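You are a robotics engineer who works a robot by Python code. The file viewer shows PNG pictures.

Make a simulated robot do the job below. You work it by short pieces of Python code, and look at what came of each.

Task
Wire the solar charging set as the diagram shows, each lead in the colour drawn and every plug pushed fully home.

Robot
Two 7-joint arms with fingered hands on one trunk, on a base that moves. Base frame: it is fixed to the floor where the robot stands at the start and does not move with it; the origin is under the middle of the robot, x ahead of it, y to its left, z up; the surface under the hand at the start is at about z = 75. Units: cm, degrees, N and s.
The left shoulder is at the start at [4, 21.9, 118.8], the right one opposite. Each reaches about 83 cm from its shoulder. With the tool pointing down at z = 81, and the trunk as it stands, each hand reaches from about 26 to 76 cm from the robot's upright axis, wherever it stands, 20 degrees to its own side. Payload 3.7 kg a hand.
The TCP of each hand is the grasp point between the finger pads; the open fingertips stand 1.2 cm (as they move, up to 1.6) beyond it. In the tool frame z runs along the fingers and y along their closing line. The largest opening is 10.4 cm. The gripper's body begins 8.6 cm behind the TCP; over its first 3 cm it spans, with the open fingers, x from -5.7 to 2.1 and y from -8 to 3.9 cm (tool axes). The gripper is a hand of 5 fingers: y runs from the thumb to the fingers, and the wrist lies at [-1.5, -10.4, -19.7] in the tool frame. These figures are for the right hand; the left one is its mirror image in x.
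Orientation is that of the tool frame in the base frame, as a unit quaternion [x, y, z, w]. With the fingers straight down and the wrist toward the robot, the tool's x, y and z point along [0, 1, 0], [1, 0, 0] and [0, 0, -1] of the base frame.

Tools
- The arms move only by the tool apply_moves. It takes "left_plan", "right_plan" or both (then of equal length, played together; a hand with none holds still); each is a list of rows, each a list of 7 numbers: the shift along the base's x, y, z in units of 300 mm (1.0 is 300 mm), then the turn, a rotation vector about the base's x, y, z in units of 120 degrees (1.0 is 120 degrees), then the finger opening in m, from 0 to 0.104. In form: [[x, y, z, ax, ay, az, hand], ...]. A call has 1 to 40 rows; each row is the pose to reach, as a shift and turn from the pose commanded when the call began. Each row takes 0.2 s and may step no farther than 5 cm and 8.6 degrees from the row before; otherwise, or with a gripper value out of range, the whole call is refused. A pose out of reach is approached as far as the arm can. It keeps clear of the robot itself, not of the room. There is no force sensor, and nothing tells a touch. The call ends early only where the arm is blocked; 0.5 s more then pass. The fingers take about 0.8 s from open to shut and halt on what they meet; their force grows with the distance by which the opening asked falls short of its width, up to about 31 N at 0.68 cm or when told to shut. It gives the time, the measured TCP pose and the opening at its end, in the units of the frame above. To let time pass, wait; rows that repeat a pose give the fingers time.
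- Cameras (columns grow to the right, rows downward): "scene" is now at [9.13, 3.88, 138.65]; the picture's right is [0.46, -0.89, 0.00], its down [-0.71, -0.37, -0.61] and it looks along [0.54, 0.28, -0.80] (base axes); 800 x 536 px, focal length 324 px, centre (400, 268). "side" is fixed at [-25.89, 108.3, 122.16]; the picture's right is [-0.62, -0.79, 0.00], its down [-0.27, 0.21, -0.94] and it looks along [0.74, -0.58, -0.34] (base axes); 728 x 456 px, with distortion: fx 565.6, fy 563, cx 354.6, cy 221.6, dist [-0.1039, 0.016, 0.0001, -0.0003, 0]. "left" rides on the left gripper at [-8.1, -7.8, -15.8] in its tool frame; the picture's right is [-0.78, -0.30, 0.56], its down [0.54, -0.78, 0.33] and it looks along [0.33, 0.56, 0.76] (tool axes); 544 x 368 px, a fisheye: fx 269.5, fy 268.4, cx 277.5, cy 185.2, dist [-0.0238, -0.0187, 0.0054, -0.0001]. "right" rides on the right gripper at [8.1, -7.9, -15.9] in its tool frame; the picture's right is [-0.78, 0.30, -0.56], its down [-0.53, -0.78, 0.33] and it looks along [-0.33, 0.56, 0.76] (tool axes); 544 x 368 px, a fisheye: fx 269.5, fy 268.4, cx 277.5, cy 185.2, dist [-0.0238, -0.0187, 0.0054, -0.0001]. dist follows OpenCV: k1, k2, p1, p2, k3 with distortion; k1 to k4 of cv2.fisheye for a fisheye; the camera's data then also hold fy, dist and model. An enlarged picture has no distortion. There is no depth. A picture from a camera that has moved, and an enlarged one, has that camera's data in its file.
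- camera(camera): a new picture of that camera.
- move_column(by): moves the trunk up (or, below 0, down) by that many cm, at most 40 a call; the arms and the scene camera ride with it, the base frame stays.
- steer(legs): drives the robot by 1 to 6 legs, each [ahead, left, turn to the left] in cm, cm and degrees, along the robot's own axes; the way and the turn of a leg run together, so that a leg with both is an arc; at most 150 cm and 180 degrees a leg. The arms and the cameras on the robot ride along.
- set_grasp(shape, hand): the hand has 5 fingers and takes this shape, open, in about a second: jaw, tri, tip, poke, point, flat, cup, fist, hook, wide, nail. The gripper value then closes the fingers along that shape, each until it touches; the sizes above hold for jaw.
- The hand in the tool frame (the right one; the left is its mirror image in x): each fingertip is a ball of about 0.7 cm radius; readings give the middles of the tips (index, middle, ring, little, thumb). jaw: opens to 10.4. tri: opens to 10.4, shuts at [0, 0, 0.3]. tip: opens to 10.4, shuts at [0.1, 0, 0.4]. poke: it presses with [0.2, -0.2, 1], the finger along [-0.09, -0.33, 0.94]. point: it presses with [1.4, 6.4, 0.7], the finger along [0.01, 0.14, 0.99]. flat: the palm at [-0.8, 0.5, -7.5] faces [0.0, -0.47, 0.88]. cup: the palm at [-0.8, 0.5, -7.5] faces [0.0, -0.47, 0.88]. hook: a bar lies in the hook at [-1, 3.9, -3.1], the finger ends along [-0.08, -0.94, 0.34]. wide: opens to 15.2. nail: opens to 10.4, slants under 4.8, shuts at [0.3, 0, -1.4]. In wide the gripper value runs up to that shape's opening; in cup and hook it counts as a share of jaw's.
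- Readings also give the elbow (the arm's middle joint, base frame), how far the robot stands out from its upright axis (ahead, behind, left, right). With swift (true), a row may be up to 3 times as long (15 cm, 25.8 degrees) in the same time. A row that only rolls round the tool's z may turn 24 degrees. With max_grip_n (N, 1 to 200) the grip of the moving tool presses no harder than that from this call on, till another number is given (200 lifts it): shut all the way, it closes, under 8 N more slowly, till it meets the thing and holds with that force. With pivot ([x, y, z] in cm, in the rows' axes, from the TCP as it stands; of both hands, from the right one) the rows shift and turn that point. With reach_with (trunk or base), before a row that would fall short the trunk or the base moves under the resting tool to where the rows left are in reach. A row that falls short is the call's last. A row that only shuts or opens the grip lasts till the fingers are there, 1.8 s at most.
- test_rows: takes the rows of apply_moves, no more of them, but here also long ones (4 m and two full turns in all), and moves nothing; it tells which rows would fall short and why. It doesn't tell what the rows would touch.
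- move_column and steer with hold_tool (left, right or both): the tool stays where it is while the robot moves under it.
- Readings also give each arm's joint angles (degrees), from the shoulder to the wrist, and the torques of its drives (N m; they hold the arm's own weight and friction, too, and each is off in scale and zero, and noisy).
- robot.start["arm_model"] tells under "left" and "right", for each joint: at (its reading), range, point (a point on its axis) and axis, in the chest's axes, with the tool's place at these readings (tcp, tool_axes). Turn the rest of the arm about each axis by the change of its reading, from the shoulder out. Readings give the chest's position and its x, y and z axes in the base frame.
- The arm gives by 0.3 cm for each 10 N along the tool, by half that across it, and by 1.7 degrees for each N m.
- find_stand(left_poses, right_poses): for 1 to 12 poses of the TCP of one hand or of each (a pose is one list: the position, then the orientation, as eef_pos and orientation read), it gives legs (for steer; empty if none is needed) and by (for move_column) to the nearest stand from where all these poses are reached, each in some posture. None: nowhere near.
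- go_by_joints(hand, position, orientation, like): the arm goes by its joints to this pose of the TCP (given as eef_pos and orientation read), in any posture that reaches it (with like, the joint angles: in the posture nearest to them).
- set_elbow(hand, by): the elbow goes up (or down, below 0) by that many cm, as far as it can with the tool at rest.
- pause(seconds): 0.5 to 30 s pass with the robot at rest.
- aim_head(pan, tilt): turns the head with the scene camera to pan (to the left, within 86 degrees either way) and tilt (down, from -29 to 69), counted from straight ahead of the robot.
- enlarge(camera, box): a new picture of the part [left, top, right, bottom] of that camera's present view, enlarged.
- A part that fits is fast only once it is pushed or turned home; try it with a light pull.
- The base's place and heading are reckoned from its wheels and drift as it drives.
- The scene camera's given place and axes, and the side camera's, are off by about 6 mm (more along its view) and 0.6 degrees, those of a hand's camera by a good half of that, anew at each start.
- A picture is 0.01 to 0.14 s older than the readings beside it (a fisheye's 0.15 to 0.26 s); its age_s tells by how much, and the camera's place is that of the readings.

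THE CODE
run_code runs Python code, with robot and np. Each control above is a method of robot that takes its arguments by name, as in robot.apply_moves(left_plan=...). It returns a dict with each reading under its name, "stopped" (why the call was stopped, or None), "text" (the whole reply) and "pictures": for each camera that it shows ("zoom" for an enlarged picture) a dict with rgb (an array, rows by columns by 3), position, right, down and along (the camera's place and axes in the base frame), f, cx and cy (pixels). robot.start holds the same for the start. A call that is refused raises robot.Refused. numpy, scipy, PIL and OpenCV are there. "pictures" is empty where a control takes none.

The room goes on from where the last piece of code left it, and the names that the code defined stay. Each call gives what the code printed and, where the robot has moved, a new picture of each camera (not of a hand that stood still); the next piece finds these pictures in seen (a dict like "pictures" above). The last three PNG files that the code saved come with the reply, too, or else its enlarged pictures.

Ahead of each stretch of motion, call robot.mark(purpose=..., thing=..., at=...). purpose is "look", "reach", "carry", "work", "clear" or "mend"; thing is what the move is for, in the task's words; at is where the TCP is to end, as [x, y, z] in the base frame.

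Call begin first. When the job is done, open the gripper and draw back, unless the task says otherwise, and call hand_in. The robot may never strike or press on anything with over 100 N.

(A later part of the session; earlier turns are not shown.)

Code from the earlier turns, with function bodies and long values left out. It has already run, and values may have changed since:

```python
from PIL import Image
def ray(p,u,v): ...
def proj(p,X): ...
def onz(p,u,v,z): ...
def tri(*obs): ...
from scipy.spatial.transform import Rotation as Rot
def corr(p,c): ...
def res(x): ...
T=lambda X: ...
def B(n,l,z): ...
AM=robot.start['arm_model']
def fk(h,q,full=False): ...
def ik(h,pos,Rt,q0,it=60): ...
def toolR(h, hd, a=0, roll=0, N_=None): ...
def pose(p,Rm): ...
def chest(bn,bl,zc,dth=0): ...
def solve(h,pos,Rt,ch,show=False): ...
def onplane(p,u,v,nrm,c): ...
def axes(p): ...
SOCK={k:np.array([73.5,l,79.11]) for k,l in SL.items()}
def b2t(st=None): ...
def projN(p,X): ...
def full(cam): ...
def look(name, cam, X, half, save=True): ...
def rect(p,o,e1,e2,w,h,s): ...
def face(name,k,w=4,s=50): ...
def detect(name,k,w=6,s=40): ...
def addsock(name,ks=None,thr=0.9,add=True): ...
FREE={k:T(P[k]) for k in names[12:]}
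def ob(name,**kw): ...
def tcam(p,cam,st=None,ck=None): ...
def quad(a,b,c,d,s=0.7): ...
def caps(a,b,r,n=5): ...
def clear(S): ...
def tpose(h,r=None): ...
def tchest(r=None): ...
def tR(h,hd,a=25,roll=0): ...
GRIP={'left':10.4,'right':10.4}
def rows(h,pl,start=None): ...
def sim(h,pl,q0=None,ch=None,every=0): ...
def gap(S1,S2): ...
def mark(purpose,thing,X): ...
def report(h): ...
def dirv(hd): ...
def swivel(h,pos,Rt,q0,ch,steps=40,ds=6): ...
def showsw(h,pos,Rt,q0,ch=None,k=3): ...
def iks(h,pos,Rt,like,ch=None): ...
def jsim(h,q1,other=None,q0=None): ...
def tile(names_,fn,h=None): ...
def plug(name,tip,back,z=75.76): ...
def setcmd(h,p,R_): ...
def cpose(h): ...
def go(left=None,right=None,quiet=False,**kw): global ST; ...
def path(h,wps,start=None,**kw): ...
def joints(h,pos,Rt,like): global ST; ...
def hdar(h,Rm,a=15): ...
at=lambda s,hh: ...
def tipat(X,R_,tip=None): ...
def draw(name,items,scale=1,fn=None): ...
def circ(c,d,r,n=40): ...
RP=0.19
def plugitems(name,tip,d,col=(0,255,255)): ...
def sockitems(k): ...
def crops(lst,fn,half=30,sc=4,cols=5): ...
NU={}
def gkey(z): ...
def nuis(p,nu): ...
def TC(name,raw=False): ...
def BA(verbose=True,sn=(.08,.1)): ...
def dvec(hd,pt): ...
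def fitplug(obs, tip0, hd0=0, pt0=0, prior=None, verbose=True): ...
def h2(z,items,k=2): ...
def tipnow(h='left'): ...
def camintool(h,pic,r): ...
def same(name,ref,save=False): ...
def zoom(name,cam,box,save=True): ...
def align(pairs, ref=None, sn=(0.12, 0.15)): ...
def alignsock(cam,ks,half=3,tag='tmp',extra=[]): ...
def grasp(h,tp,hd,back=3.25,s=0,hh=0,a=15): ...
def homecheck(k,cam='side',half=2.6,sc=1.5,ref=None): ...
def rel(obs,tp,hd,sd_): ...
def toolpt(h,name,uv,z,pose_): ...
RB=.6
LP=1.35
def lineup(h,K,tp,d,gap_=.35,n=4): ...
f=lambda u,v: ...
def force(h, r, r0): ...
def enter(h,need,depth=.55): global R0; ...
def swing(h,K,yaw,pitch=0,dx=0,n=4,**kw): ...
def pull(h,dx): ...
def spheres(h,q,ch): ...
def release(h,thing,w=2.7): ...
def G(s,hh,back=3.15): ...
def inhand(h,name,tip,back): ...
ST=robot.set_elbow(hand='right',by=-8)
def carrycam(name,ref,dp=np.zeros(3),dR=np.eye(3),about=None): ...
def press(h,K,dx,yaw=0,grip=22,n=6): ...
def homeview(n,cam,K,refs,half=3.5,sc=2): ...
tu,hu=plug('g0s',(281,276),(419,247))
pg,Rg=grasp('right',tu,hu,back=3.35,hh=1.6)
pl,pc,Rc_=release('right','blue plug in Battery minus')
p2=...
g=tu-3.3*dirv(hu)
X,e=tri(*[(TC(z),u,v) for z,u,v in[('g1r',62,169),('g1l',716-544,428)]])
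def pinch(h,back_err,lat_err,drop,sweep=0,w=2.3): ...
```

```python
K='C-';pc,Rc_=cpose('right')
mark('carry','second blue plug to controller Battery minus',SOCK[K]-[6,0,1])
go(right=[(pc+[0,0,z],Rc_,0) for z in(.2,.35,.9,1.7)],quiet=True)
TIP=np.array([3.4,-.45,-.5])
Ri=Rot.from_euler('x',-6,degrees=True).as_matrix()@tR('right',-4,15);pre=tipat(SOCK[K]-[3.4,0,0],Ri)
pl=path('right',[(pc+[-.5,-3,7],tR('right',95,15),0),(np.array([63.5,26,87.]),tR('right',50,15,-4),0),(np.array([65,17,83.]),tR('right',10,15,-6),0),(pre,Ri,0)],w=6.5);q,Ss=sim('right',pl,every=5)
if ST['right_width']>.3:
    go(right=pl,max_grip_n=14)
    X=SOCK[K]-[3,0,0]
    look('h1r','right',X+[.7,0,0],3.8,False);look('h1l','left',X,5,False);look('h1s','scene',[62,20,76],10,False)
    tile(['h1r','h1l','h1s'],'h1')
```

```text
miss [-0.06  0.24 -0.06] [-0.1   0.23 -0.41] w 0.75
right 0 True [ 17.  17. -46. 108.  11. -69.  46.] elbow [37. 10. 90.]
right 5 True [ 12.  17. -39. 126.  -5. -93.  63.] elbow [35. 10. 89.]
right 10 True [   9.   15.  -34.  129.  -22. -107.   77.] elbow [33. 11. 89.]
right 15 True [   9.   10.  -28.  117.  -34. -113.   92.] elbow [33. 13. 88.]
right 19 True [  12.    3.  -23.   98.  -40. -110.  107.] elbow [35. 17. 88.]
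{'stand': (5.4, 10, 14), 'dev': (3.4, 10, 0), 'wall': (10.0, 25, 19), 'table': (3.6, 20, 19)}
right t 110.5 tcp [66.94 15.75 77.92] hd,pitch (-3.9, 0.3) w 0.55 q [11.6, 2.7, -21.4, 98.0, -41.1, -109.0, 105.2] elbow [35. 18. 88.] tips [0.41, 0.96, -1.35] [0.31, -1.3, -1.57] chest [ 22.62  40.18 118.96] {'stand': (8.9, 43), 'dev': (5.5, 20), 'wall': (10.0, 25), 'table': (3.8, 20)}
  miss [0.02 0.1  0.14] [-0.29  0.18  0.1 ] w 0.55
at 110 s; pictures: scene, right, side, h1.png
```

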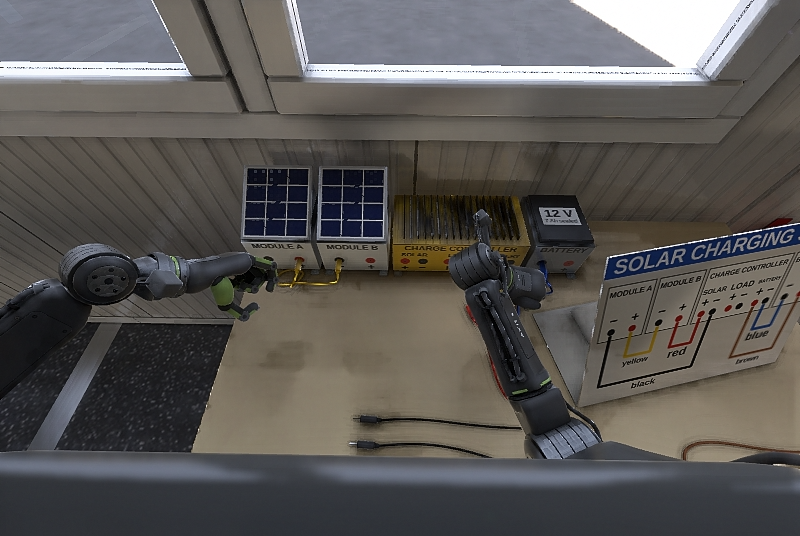

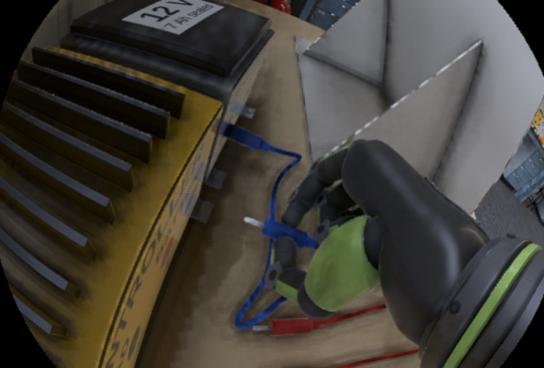

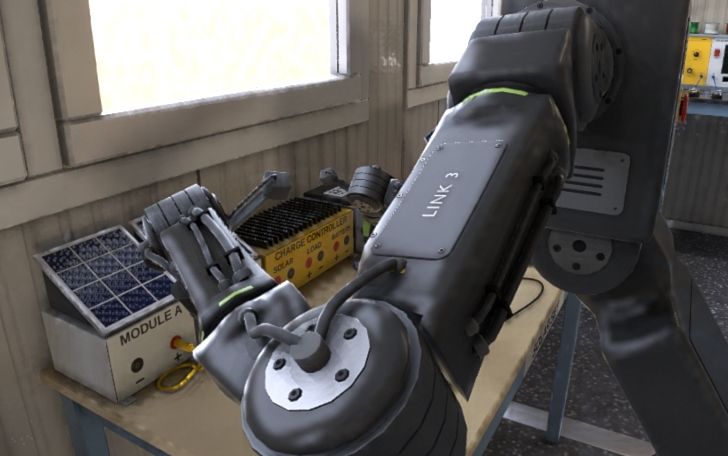

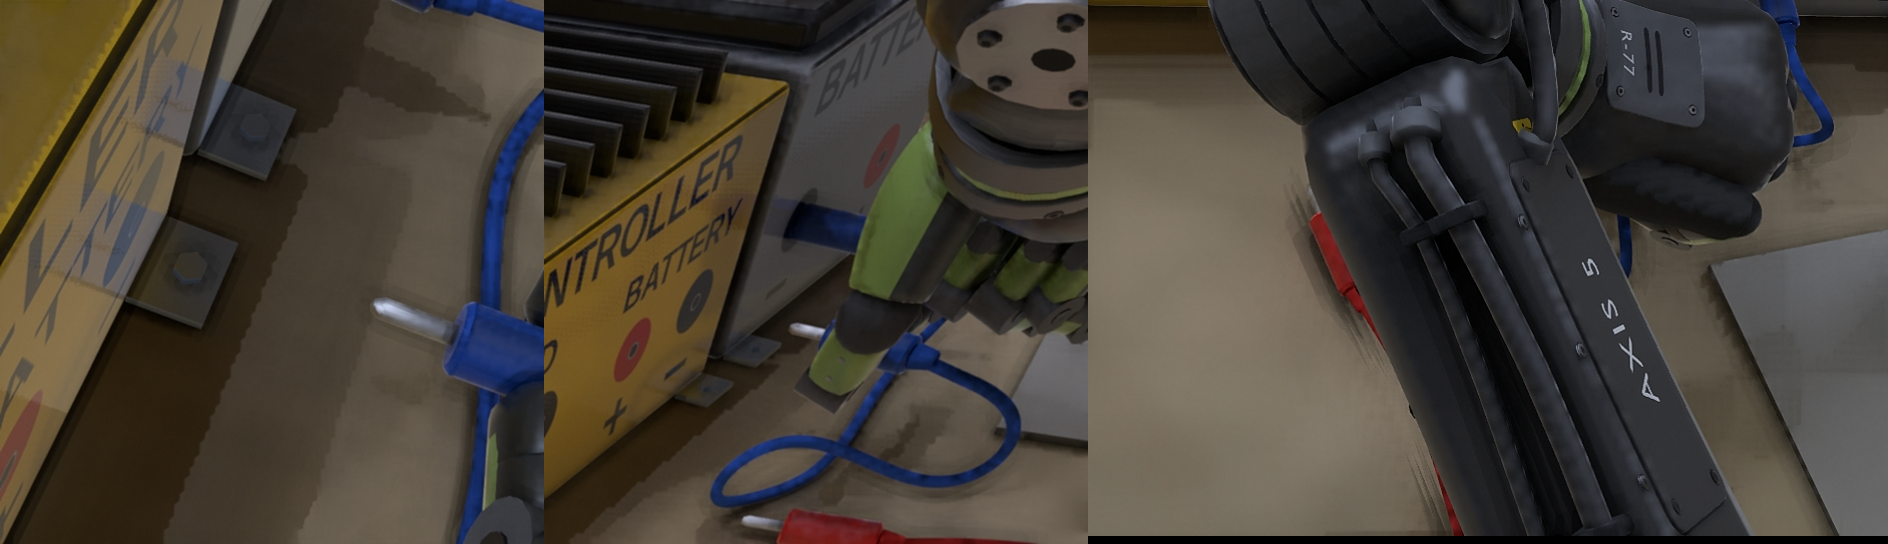

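```python
crops([('h1r',254,125),('h1r',189,265),('h1r',373,303),('h1l',246,328),('h1l',394,357)],'cr',half=20,sc=8)
def A2(z,**kw): return [(z,(SOCK|FREE)[k.replace('m','-') if k[-1]=='m' else k.replace('p','+') if k[-1]=='p' else k],np.array(uv,float)) for k,uv in kw.items()]
def asock(z,ks):
    out=[]
    for k in ks:
        d=detect(z,k)
        if d and d[1]>.9:out.append((z,SOCK[k],d[0]));print(k,round(d[1],2),end=' ')
    return out
align(A2('h1r',bT1=(254,125),bC2=(189,265)));align(asock('h1l',['C-','C+']))
o=[('h1r','pt',0,373,303),('h1r','e',RB,474,302),('h1r','e',RB,540,323),('h1r','e',RB,450,375),('h1r','e',RB,500,394),('h1l','pt',0,246,328),('h1l','pt',5.1,394,357)]
tp,d=fitplug(o,SOCK[K]-[3.4,0,0]);print('need',SOCK[K]-tp)
Image.fromarray(np.hstack([draw(n,plugitems(n,tp,d)+sockitems(K),1.8) for n in['h1r','h1l']])).save('h2.png')
```

```text
align h1r [-0.07 -0.14  0.1  -0.11  0.03 -0.01] res 0.003
C- 0.97 C+ 0.98 align h1l [-0.04 -0.04 -0.04  0.09  0.06 -0.05] res 0.006
tip [69.74 15.89 78.96] hd,pitch [-0.23 -2.47] rscale 1.008 +- [0.02 0.03 0.04 1.   0.96] maxres 1.4
need [3.76 0.13 0.15]
at 110 s; pictures: cr.png, h2.png
```

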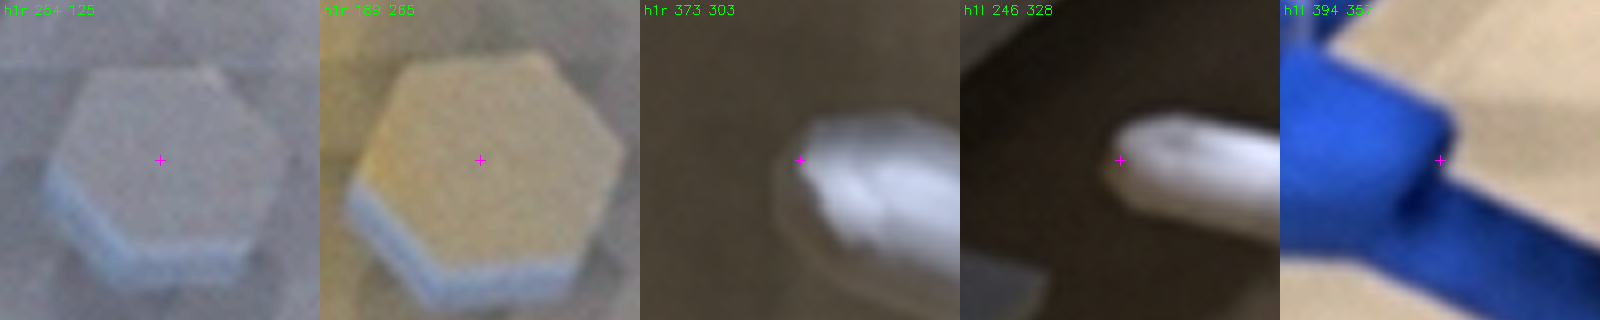

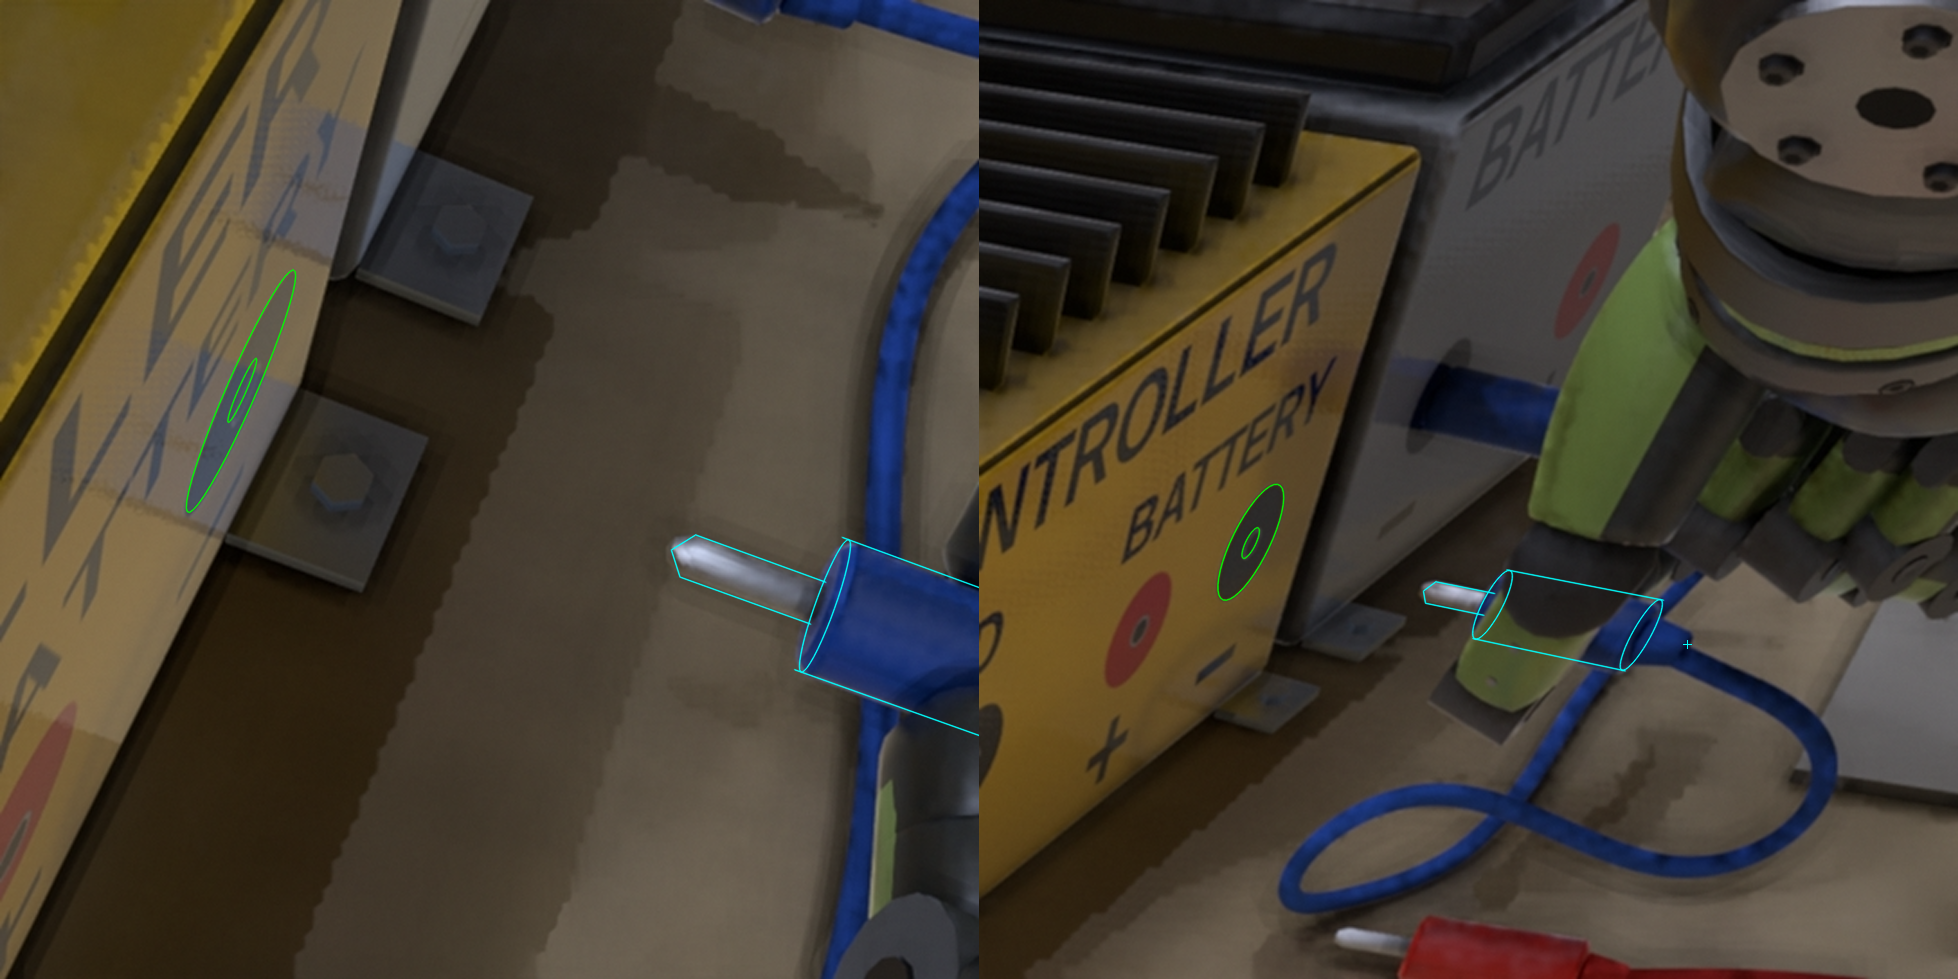

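```python
mark('work','blue plug into controller Battery minus',cpose('right')[0]+[5.1,.1,.1])
tgt,dR=lineup('right',K,tp,d)
look('h3r','right',SOCK[K]-[1.2,0,0],4,False);look('h3l','left',SOCK[K]-[2,0,0],4,False)
align(asock('h3l',['C-','C+']));carrycam('h3r','h1r',tgt-tp,dR,tp)
Image.fromarray(np.hstack([draw(n,plugitems(n,tgt,np.array([1.,0,0]))+sockitems(K)+[(FREE[b][None],(255,0,255)) for b in('bT1','bC2')],1.8) for n in['h3r','h3l']])).save('h3.png')
```

```text
right t 111.7 tcp [70.41 15.83 77.88] hd,pitch (-3.8, 2.7) w 0.55 q [15.9, 1.4, -20.3, 91.6, -40.7, -105.1, 107.2] elbow [37. 18. 89.] tips [0.41, 0.96, -1.35] [0.31, -1.3, -1.57] chest [ 22.43  40.33 119.01] {'stand': (7.9, 43), 'dev': (2.3, 20), 'wall': (7.5, 25), 'table': (3.8, 20)}
  miss [0.02 0.07 0.07] [ 0.01  0.22 -0.01] w 0.55
C+ 0.98 align h3l [-0.05 -0.   -0.04  0.05  0.06 -0.07] res 0.001
at 112 s; pictures: scene, right, side, h3.png
```

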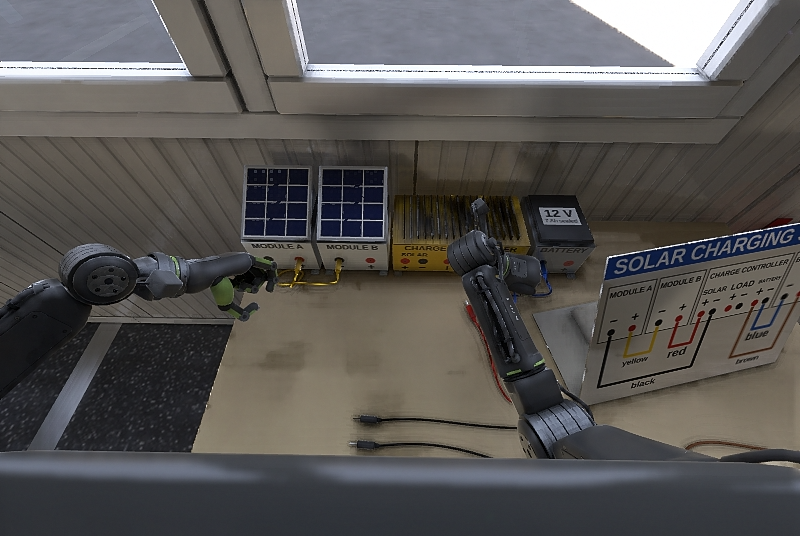

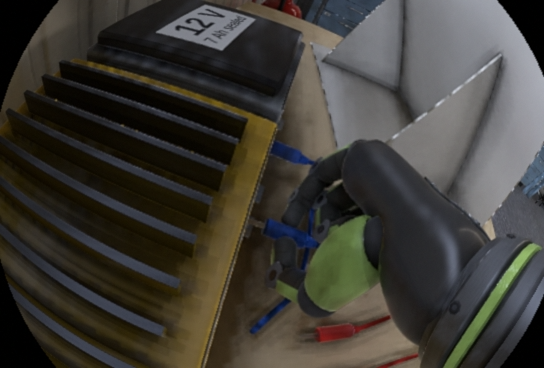

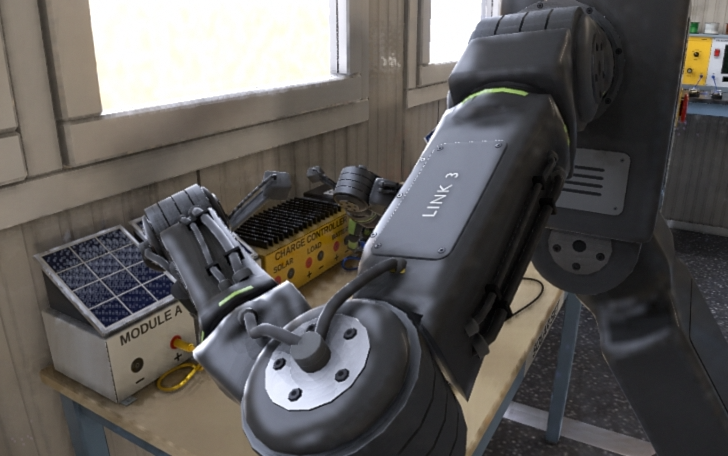

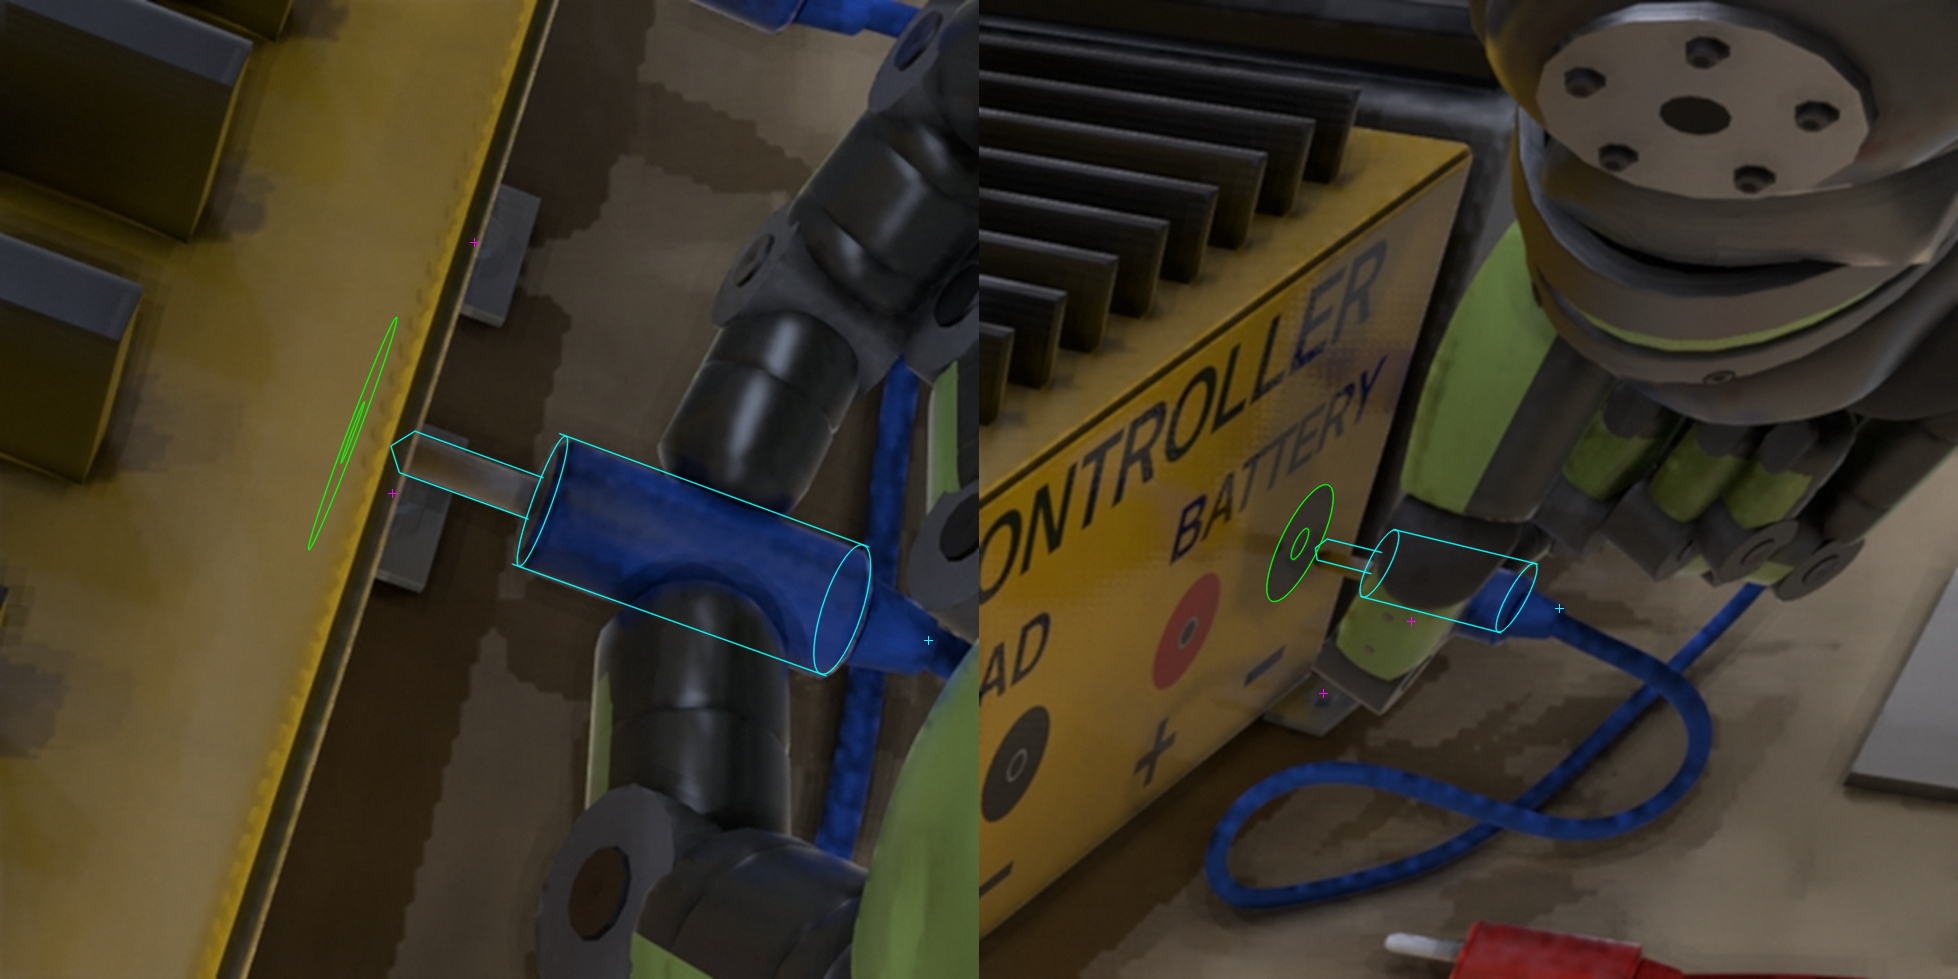

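```python
f=lambda u,v,k=1.8:np.array([(u+.5)/k-.5,(v+.5)/k-.5])
cs=[onz(TC('h1r'),*f(*uv),75.29) for uv in[(428,438),(362,586),(532,196),(479,319)]];print(np.array(cs))
nu0=NU[gkey('h3r')].copy()
align([('h3r',c,f(*uv)) for c,uv in zip(cs,[(467,438),(418,585),(540,199),(500,320)])],ref=nu0,sn=(.08,.1));print(NU[gkey('h3r')]-nu0)
o=[('h3r','e',RB,*f(570,440)),('h3r','e',RB,*f(850,542)),('h3r','e',RB,*f(522,568)),('h3r','e',RB,*f(815,673)),('h3r','pt',1.35,*f(537,500)),('h3l','e',RP,*f(1335-979,570)),('h3l','e',RP,*f(1360-979,578)),('h3l','pt',5.1,*f(1557-979,622))]
tp2,d2=fitplug(o,tgt,prior=.2);print('need',SOCK[K]-tp2)
need=SOCK[K]-tp2
if np.abs(need[1:]).max()<.2:
    F=enter('right',need)
    if F[0]<9:F=press('right',K,1.35,-4)
    if F[0]<16:F=press('right',K,.5,0,24,n=4)
    Image.fromarray(homeview('h5l','left',K,['C+','L-'])).save('h5.png')
```

```text
[[72.08 13.52 75.29]
 [72.1  15.36 75.29]
 [72.1  10.02 75.29]
 [72.09 11.89 75.29]]
align h3r [-0.26  0.02 -0.04 -0.3  -0.04  0.23] res 0.022
[-0.03  0.08 -0.06  0.07  0.01  0.05]
tip [73.06 16.16 79.09] hd,pitch [1.57 2.68] rscale 0.995 +- [0.04 0.04 0.04 0.88 1.1 ] maxres 0.7
need [ 0.44 -0.15  0.02]
  miss [-0.1   0.07 -0.03] [ 0.01  0.22 -0.01] w 0.63
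force [ 6.3  -0.75 -0.08]
  miss [-0.41  0.2   0.03] [-0.17  0.14 -0.01] w 0.54
force [11.43 -1.21 -0.67] [0.42, 0.79, -1.35] [-0.03, -1.16, -1.56]
  miss [-0.88  0.21  0.02] [-0.15  0.25 -0.01] w 0.54
force [20.81 -3.94 -1.96] [0.42, 0.79, -1.35] [-0.03, -1.16, -1.56]
L- 0.98 align tmpleftL- [ 0.03 -0.01  0.05 -0.07 -0.05  0.03] res 0.001
at 116 s; pictures: scene, right, side, h5.png
```

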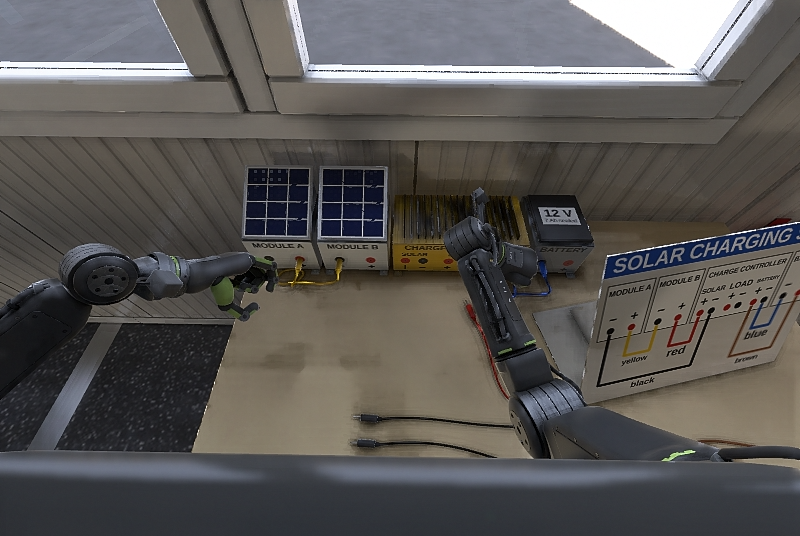

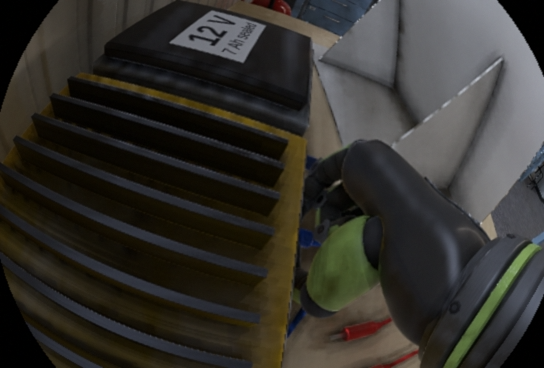

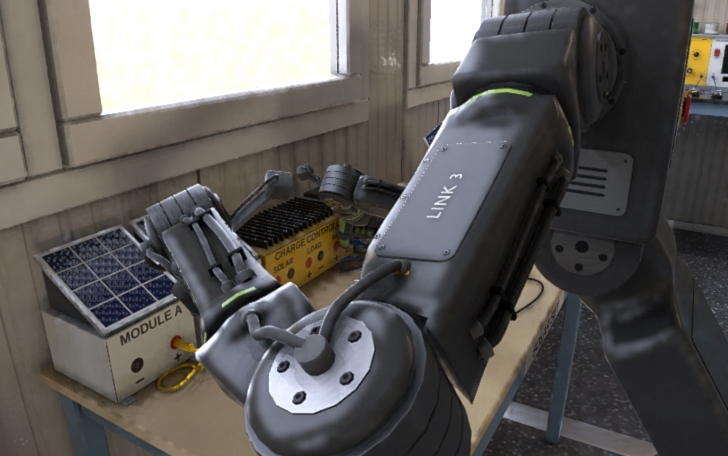

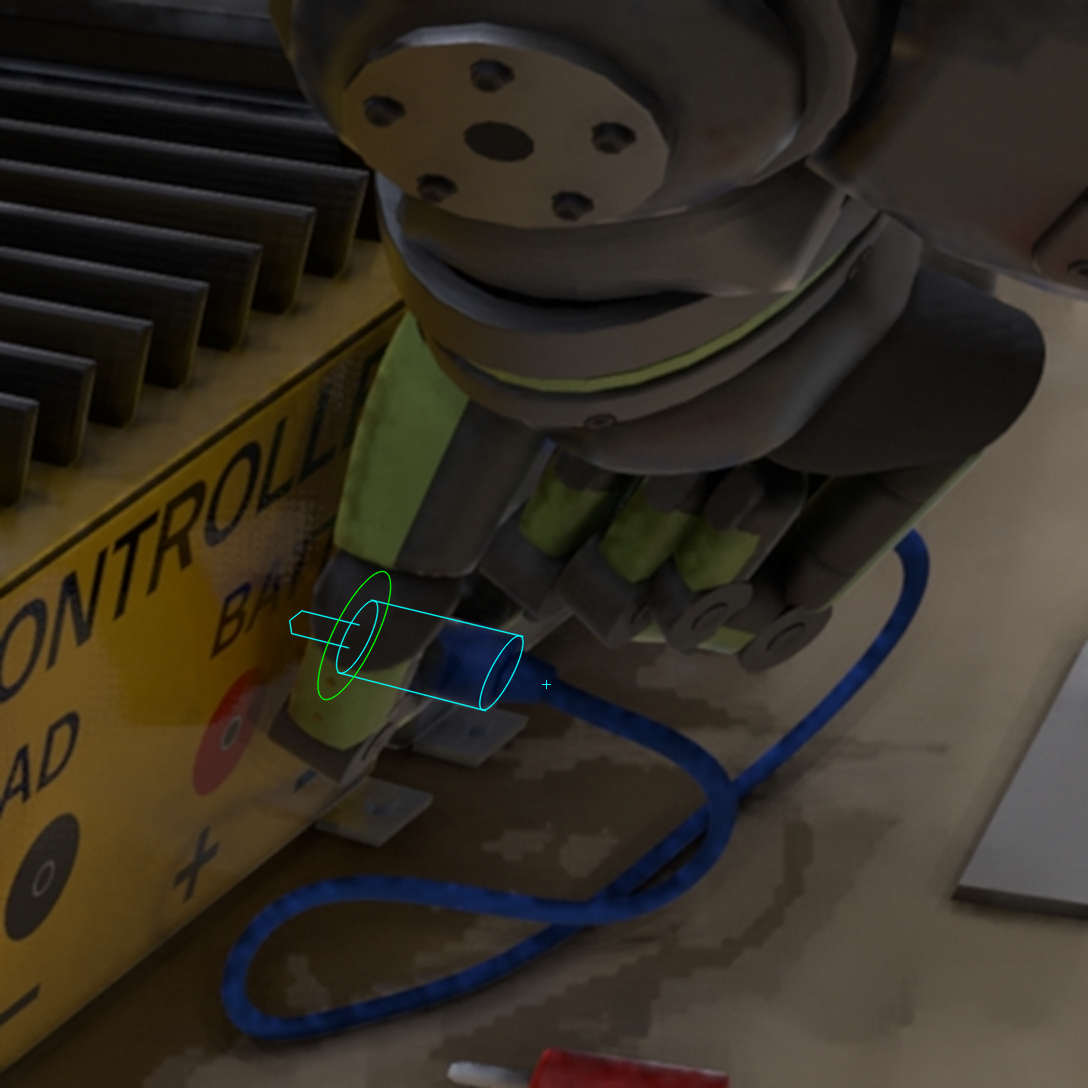

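```python
align(asock('h5l',['L-'])+A2('h5l',bC2=f(376,811,2)))
im=draw('h5l',plugitems('h5l',SOCK[K]+[LP,0,0],np.array([1.,0,0]))+sockitems('C+')+[(FREE[b][None],(255,0,255)) for b in('bT1','bC2')],4)
Image.fromarray(np.clip(im[1100:1750,350:1300].astype(float)*2,0,255).astype(np.uint8)).save('h6.png')
```

```text
align h5l [ 0.03 -0.05  0.11 -0.19 -0.09  0.02] res 0.001
at 116 s; pictures: h6.png
```

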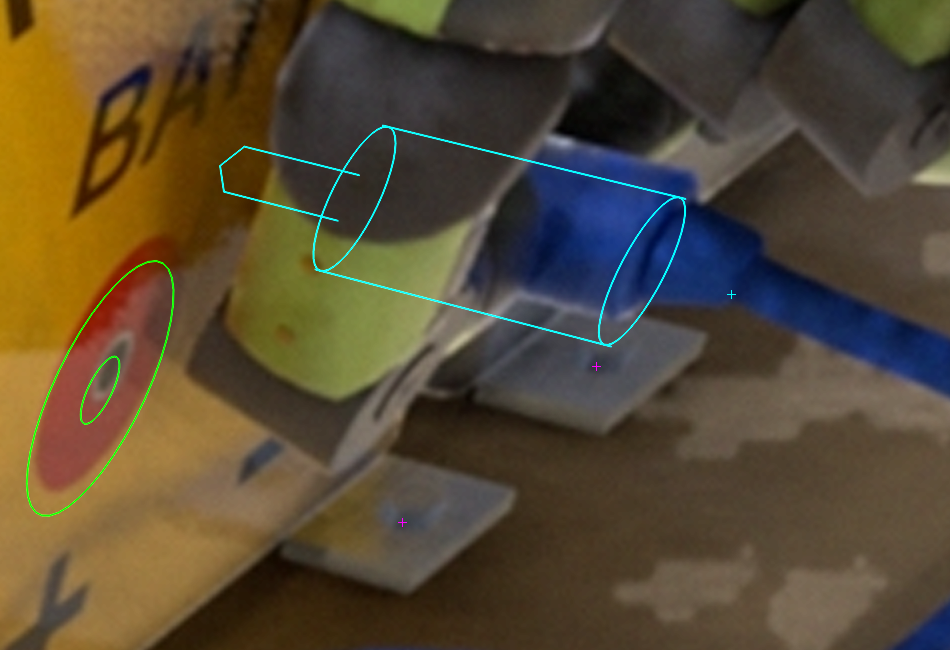

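```python
pull('right',1.15)
look('h7l','left',SOCK[K]-[2,0,0],3.5,False);alignsock('left',['L-','L+'],4)
im=draw('h7l',plugitems('h7l',SOCK[K]+[LP,0,0],np.array([1.,0,0]))+sockitems('C+')+[(FREE[b][None],(255,0,255)) for b in('bT1','bC2')],4)
Image.fromarray(np.clip(im[1100:1750,350:1300].astype(float)*2,0,255).astype(np.uint8)).save('h7.png')
look('i0l','left',[62,24,75.7],6)
c0=tchest()[0]
def tch(dth=0,dn=0,dl=0,dz=0):
    c,Rc=tchest();return c+[dn,dl,dz],Rot.from_euler('z',dth,degrees=True).as_matrix()@Rc
TIP=np.array([3.4,-.45,-.5])
for dth in(0,15,25):
    for Kk,ro in(('B+',10),('B+',25),('S+',0),('S+',15),('S-',20)):
        Ri=Rot.from_euler('x',ro,degrees=True).as_matrix()@tR('right',-8,15);ch=tch(dth);best=[]
        for dn in(-3.4,1.5):
            qs=swivel('right',tipat(SOCK[Kk]+[dn,0,0],Ri),Ri,[15,-5,-25,90,-35,-105,110],ch,steps=14)
            lo,hi=np.array(AM['right']['range']).T
            best.append(max(qs,key=lambda q:min((q-lo).min(),(hi-q).min())).round() if qs else None)
        print(dth,Kk,ro,*best)
```

```text
miss [ 0.11  0.21 -0.15] [-0.1   0.13  0.24] w 0.49
force [-0.38 -1.95  1.88]
L- 0.98 L+ 0.98 align tmpleftL- [-0.02 -0.02 -0.01 -0.03  0.02  0.02] res 0.007
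0 B+ 10 None None
0 B+ 25 [  42.   -8.  -63.   73.   20. -109.  165.] None
0 S+ 0 None None
0 S+ 15 [  19.  -21.  -28.   80.  -35. -112.  127.] [  31.  -17.  -31.   68.  -22. -110.  133.]
0 S- 20 [  15.  -18.  -22.   90.  -33. -110.  119.] [  25.  -17.  -21.   78.  -27. -108.  122.]
15 B+ 10 None [  31.  -21.  -19.   65.  -36. -112.  137.]
15 B+ 25 [  16.  -21.  -18.   88.  -32. -111.  132.] [  26.  -16.  -18.   78.  -23. -110.  136.]
15 S+ 0 None [  24.  -19.  -14.   73.  -51. -113.  125.]
15 S+ 15 [  12.  -19.  -13.   95.  -43. -113.  121.] [  21.  -17.  -10.   85.  -39. -111.  122.]
15 S- 20 [   9.  -17.   -7.  103.  -39. -111.  114.] [  17.  -15.   -3.   94.  -36. -109.  115.]
25 B+ 10 None [  25.  -20.   -6.   77.  -46. -113.  130.]
25 B+ 25 [  12.  -18.   -9.   98.  -34. -113.  130.] [  20.  -18.   -2.   89.  -34. -109.  127.]
25 S+ 0 None [  19.  -20.    0.   84.  -60. -111.  118.]
25 S+ 15 [   8.  -18.   -4.  104.  -46. -113.  118.] [  16.  -19.    4.   95.  -47. -109.  115.]
25 S- 20 [   5.  -17.    3.  112.  -41. -111.  111.] [  13.  -15.    8.  103.  -39. -109.  110.]
at 117 s; pictures: scene, side, h7.png, i0l.png
```

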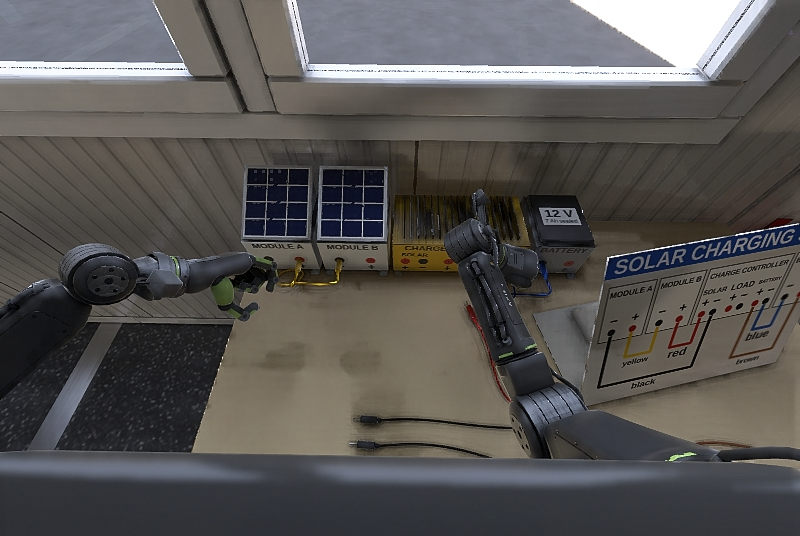

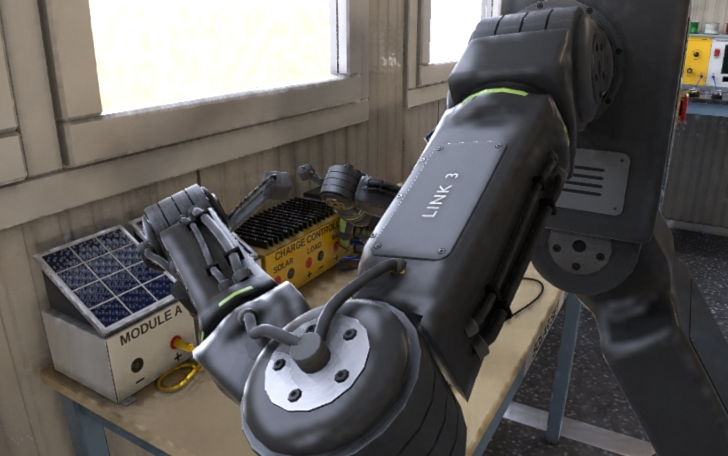

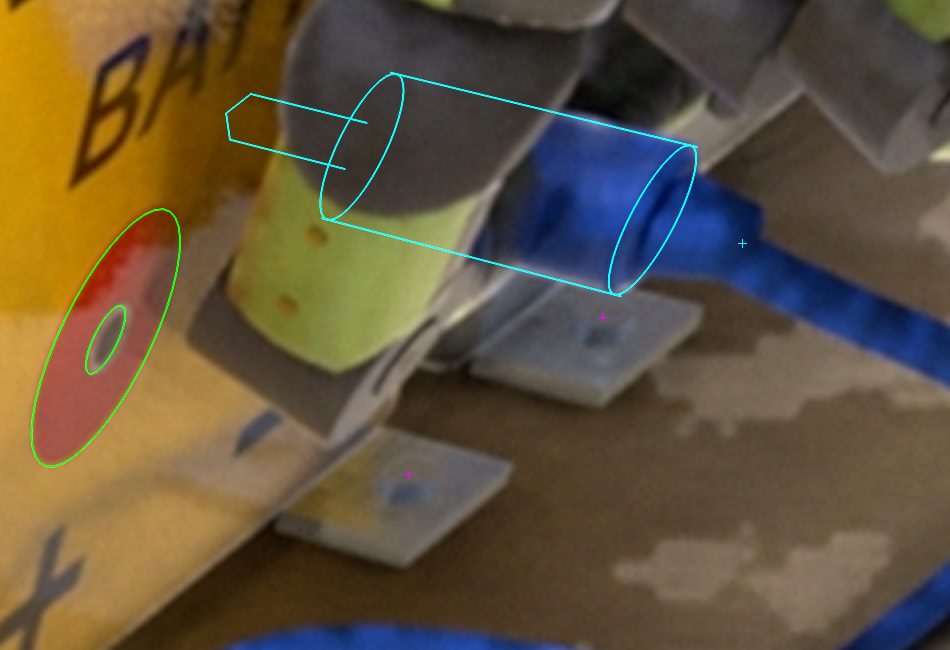

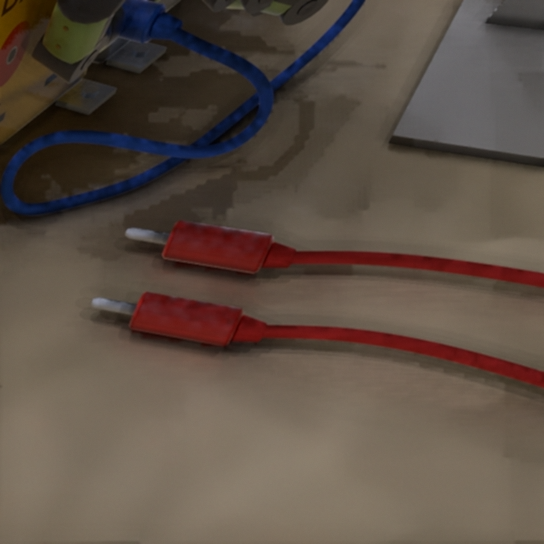

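```python
def rotm(a,t):
    K_=np.array([[0,-a[2],a[1]],[a[2],0,-a[0]],[-a[1],a[0],0]]);return np.eye(3)+np.sin(t)[:,None,None]*K_+(1-np.cos(t))[:,None,None]*(K_@K_)
def fkb(h,Q):
    m=AM[h];n=len(Q);Rm=np.tile(np.eye(3),(n,1,1));t=np.zeros((n,3));pts=[];axs=[]
    for i in range(7):
        a=np.array(m['axis'][i]);a=a/np.linalg.norm(a);p=np.array(m['point'][i]);pts.append(Rm@p+t);axs.append(Rm@a)
        Ri=rotm(a,np.radians(Q[:,i]-m['at'][i]));t=np.einsum('nij,nj->ni',Rm,p-Ri@p)+t;Rm=Rm@Ri
    return Rm@np.array(m['tcp'])+t,Rm@np.array(m['tool_axes']).T,np.stack(pts,1),np.stack(axs,1)
def ikb(h,Pp,Rr,Q,it=50):
    lo,hi=np.array(AM[h]['range']).T;Q=Q.copy()
    for k in range(it):
        p,Rm,pts,axs=fkb(h,Q);e=np.c_[(Pp-p)/30,Rot.from_matrix(Rr@Rm.transpose(0,2,1)).as_rotvec()]
        J=np.concatenate([np.cross(axs,p[:,None]-pts)/30,axs],2).transpose(0,2,1)
        Ji=J.transpose(0,2,1)@np.linalg.inv(J@J.transpose(0,2,1)+1e-3*np.eye(6));dq=np.einsum('nij,nj->ni',Ji,e)
        if k<it-6:
            gq=np.exp(-(Q-lo)/6)-np.exp(-(hi-Q)/6);gq=gq/(np.abs(gq).max(1,keepdims=True)+1e-3)*.05;dq+=gq-np.einsum('nij,nj->ni',Ji@J,gq)
        dq*=np.minimum(1,.4/np.abs(dq).max(1))[:,None];Q=np.clip(Q+np.degrees(dq),lo-25,hi+25)
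    ok=np.linalg.norm(e,axis=1)<5e-3;mg=np.minimum(Q-lo,hi-Q);mg[:,3]=np.minimum(Q[:,3]-25,144-Q[:,3]);return Q,np.where(ok,mg.min(1),-99)
def RI(h,ro,yaw): return Rot.from_euler('x',ro,degrees=True).as_matrix()@tR(h,yaw,15)
tg={}
for Kk,ro in(('B+',15),('S+',15),('S-',20),('A-',20)):
    for nm,dn,yw in(('pre',-3.4,-5),('in',1.5,-10)):tg[Kk+nm]=(tipat(SOCK[Kk]+[dn,0,0],RI('right',ro,yw)),RI('right',ro,yw),[20,0,-20,85,-35,-100,115])
tg['R1']=(*grasp('right',FREE['R1'],16),[10,10,-30,105,-35,-100,100]);tg['K2']=(*grasp('right',FREE['K2'],87),[-20,15,-50,125,-30,-65,65]);tg['K1']=(*grasp('right',FREE['K1'],87),[-20,15,-50,125,-30,-65,65])
stands=np.array([(bn,bl,th,zc) for bn in range(2,26,3) for bl in range(40,72,4) for th in(0,15,30,45,60) for zc in(118.9,123) if np.hypot(max(32.5-bn,0),max(69.5-bl,0))>29.5],float)
Rcs=Rot.from_euler('z',stands[:,2:3],degrees=True).as_matrix();cs_=stands[:,[0,1,3]];MG={};QQ={}
for k,(p,R_,s0) in tg.items():
    QQ[k],MG[k]=ikb('right',np.einsum('nji,nj->ni',Rcs,p-cs_),Rcs.transpose(0,2,1)@R_,np.tile(np.array(s0,float),(len(stands),1)))
for grp in(list(tg),[k for k in tg if k[0]!='A']):
    m=np.min([MG[k] for k in grp],0);print(grp)
    for i in np.argsort(-m)[:6]:print(stands[i],np.round([MG[k][i] for k in tg]))
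```

```text
['B+pre', 'B+in', 'S+pre', 'S+in', 'S-pre', 'S-in', 'A-pre', 'A-in', 'R1', 'K2', 'K1']
[  5.  56.  45. 123.] [14. 16. 15. 17. 17. 18. 17. 11. 39. 16. 16.]
[  5.  48.  60. 123.] [10. 12. 11. 12. 14. 14. 17. 13. 34. 15. 14.]
[  8.  52.  45. 123.] [12. 14. 12. 14. 13. 14. 16.  9. 34. 15. 16.]
[  8.  48.  60. 123.] [ 9. 10.  9. 10. 13. 12. 15. 19. 30. 16. 15.]
[  8.  44.  60. 123.] [ 9. 11.  9. 10. 10. 10. 17. 10. 30. 16. 16.]
[  8.  52.  60. 123.] [ 9. 10. 11. 11. 17. 14. 13. 16. 27. 13.  9.]
['B+pre', 'B+in', 'S+pre', 'S+in', 'S-pre', 'S-in', 'R1', 'K2', 'K1']
[  2.  60.  30. 123.] [ 21.  23.  22.  27.  23.  27.   4. -99.  41.  19.  23.]
[  2.  56.  30. 123.] [ 20.  18.  21.  26.  22.  26. -99. -99.  37.  19.  22.]
[  5.  56.  30. 123.] [ 18.  21.  18.  22.  19.  22.   4. -99.  35.  17.  20.]
[  5.  52.  30. 123.] [ 17.  21.  18.  21.  18.  21. -99. -99.  32.  18.  20.]
[  2.  64.  30. 123.] [ 21.  26.  23.  28.  25.  28.  19. -99.  46.  17.  20.]
[  5.  48.  30. 123.] [ 17.  17.  18.  21.  18.  21. -99. -99.  30.  20.  22.]
at 117 s; pictures: none, as the robot has not moved
```

```python
tr,hr=plug('i0l',(92,303),(265,331));plug('i0l',(126,233),(294,258))
pc,Rc_=cpose('right');go(right=[(pc+[-.15,0,0],Rc_,0)],quiet=True);print(force('right',ST,R0))
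pl,pc,Rc_=release('right','blue plug in controller Battery minus');GRIP['right']=2.7
pg,Rg=grasp('right',tr,hr,back=3.3,s=-.4,hh=7)
p2=path('right',[(pc+[-1.5,.3,2.8],Rc_,2.7),(pg,Rg,2.6)],start=(pc,Rc_),v=2.5);q,Ss=sim('right',p2)
go(right=pl+p2)
alignsock('scene',['S+','S-','T+'],4)
Image.fromarray(np.hstack([homecheck('C-','scene',2,2)[200:800,400:1200],homecheck('T-','scene',2,2)[200:800,400:1200]])).save('hc.png')
# the drive, simulated with the right tool held still
c,Rc=tchest();q=np.array(ST['right_joint angles']);ql=ST['left_joint angles']
way=[(c[0]-8*t,c[1],0) for t in(0,.5,1)]+[(c[0]-8+(5-c[0]+8)*t,c[1]+(56-c[1])*t,45*t) for t in np.linspace(.2,1,5)]
for bn,bl,th in way:
    ch=(np.array([bn,bl,123.]),Rot.from_euler('z',th,degrees=True).as_matrix());q,ok=iks('right',pg,Rg,q,ch);S=spheres('right',q,ch)
    print(round(bn),round(bl),th,ok,q.round(),(ch[0]+ch[1]@fk('right',q,True)[2][3]).round(),clear(S)['stand'],min(v[0] for v in clear(spheres('left',ql,ch)).values()))
```

```text
plug i0l [65.47 26.11 75.76] len 5.16 hd 18.4
plug i0l [66.65 22.16 75.76] len 5.17 hd 17.5
  miss [ 0.21  0.2  -0.14] [-0.    0.11  0.37] w 0.47
[-5.24 -3.15  2.63]
right 8 True [   4.    2.  -32.  116.  -38. -110.   92.] elbow [31. 18. 87.]
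{'stand': (7.3, 43, 0), 'dev': (0.8, 20, 0), 'wall': (5.5, 25, 0), 'table': (5.0, 20, 0)}
right t 120.7 tcp [62.44 25.33 81.4 ] hd,pitch (18.5, -0.2) w 2.74 q [5.0, 2.2, -32.1, 116.4, -37.6, -110.7, 92.4] elbow [31. 18. 87.] tips [0.19, 2.13, -1.4] [0.2, -2.07, -1.69] chest [ 22.58  40.36 118.91] {'stand': (10.4, 10), 'dev': (9.3, 23), 'wall': (18.2, 24), 'table': (6.0, 41)}
  miss [ 0.12 -0.08  0.16] [-0.15  0.13  0.1 ] w 2.74
S+ 0.99 S- 0.99 T+ 0.98 align tmpsceneS+ [-0.01  0.    0.01 -0.    0.   -0.01] res 0.003
23 40 0 True [   2.    3.  -32.  110.  -37. -104.   98.] [29. 18. 91.] (10.6, 10) 11.8
19 40 0 True [   8.    1.  -30.  103.  -35. -102.   97.] [29. 19. 92.] (10.6, 10) 15.1
15 40 0 True [ 14.  -0. -28.  95. -33. -99.  97.] [28. 19. 93.] (10.6, 10) 18.2
13 43 9.0 True [  10.    8.  -18.  102.  -28. -100.   96.] [28. 20. 92.] (10.6, 10) 18.2
11 47 18.0 True [  4.  16.  -7. 107. -22. -99.  96.] [28. 20. 93.] (10.6, 10) 19.1
9 50 27.000000000000004 True [ -6.  23.   7. 110. -15. -96.  97.] [27. 20. 94.] (10.6, 10) 22.1
7 53 36.0 True [-18.  27.  23. 111.  -7. -92.  98.] [26. 21. 96.] (10.6, 10) 26.7
5 56 45.0 True [-30.  27.  39. 109.   0. -86.  98.] [25. 23. 98.] (10.6, 10) 33.2
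at 121 s; pictures: scene, right, side, hc.png
```

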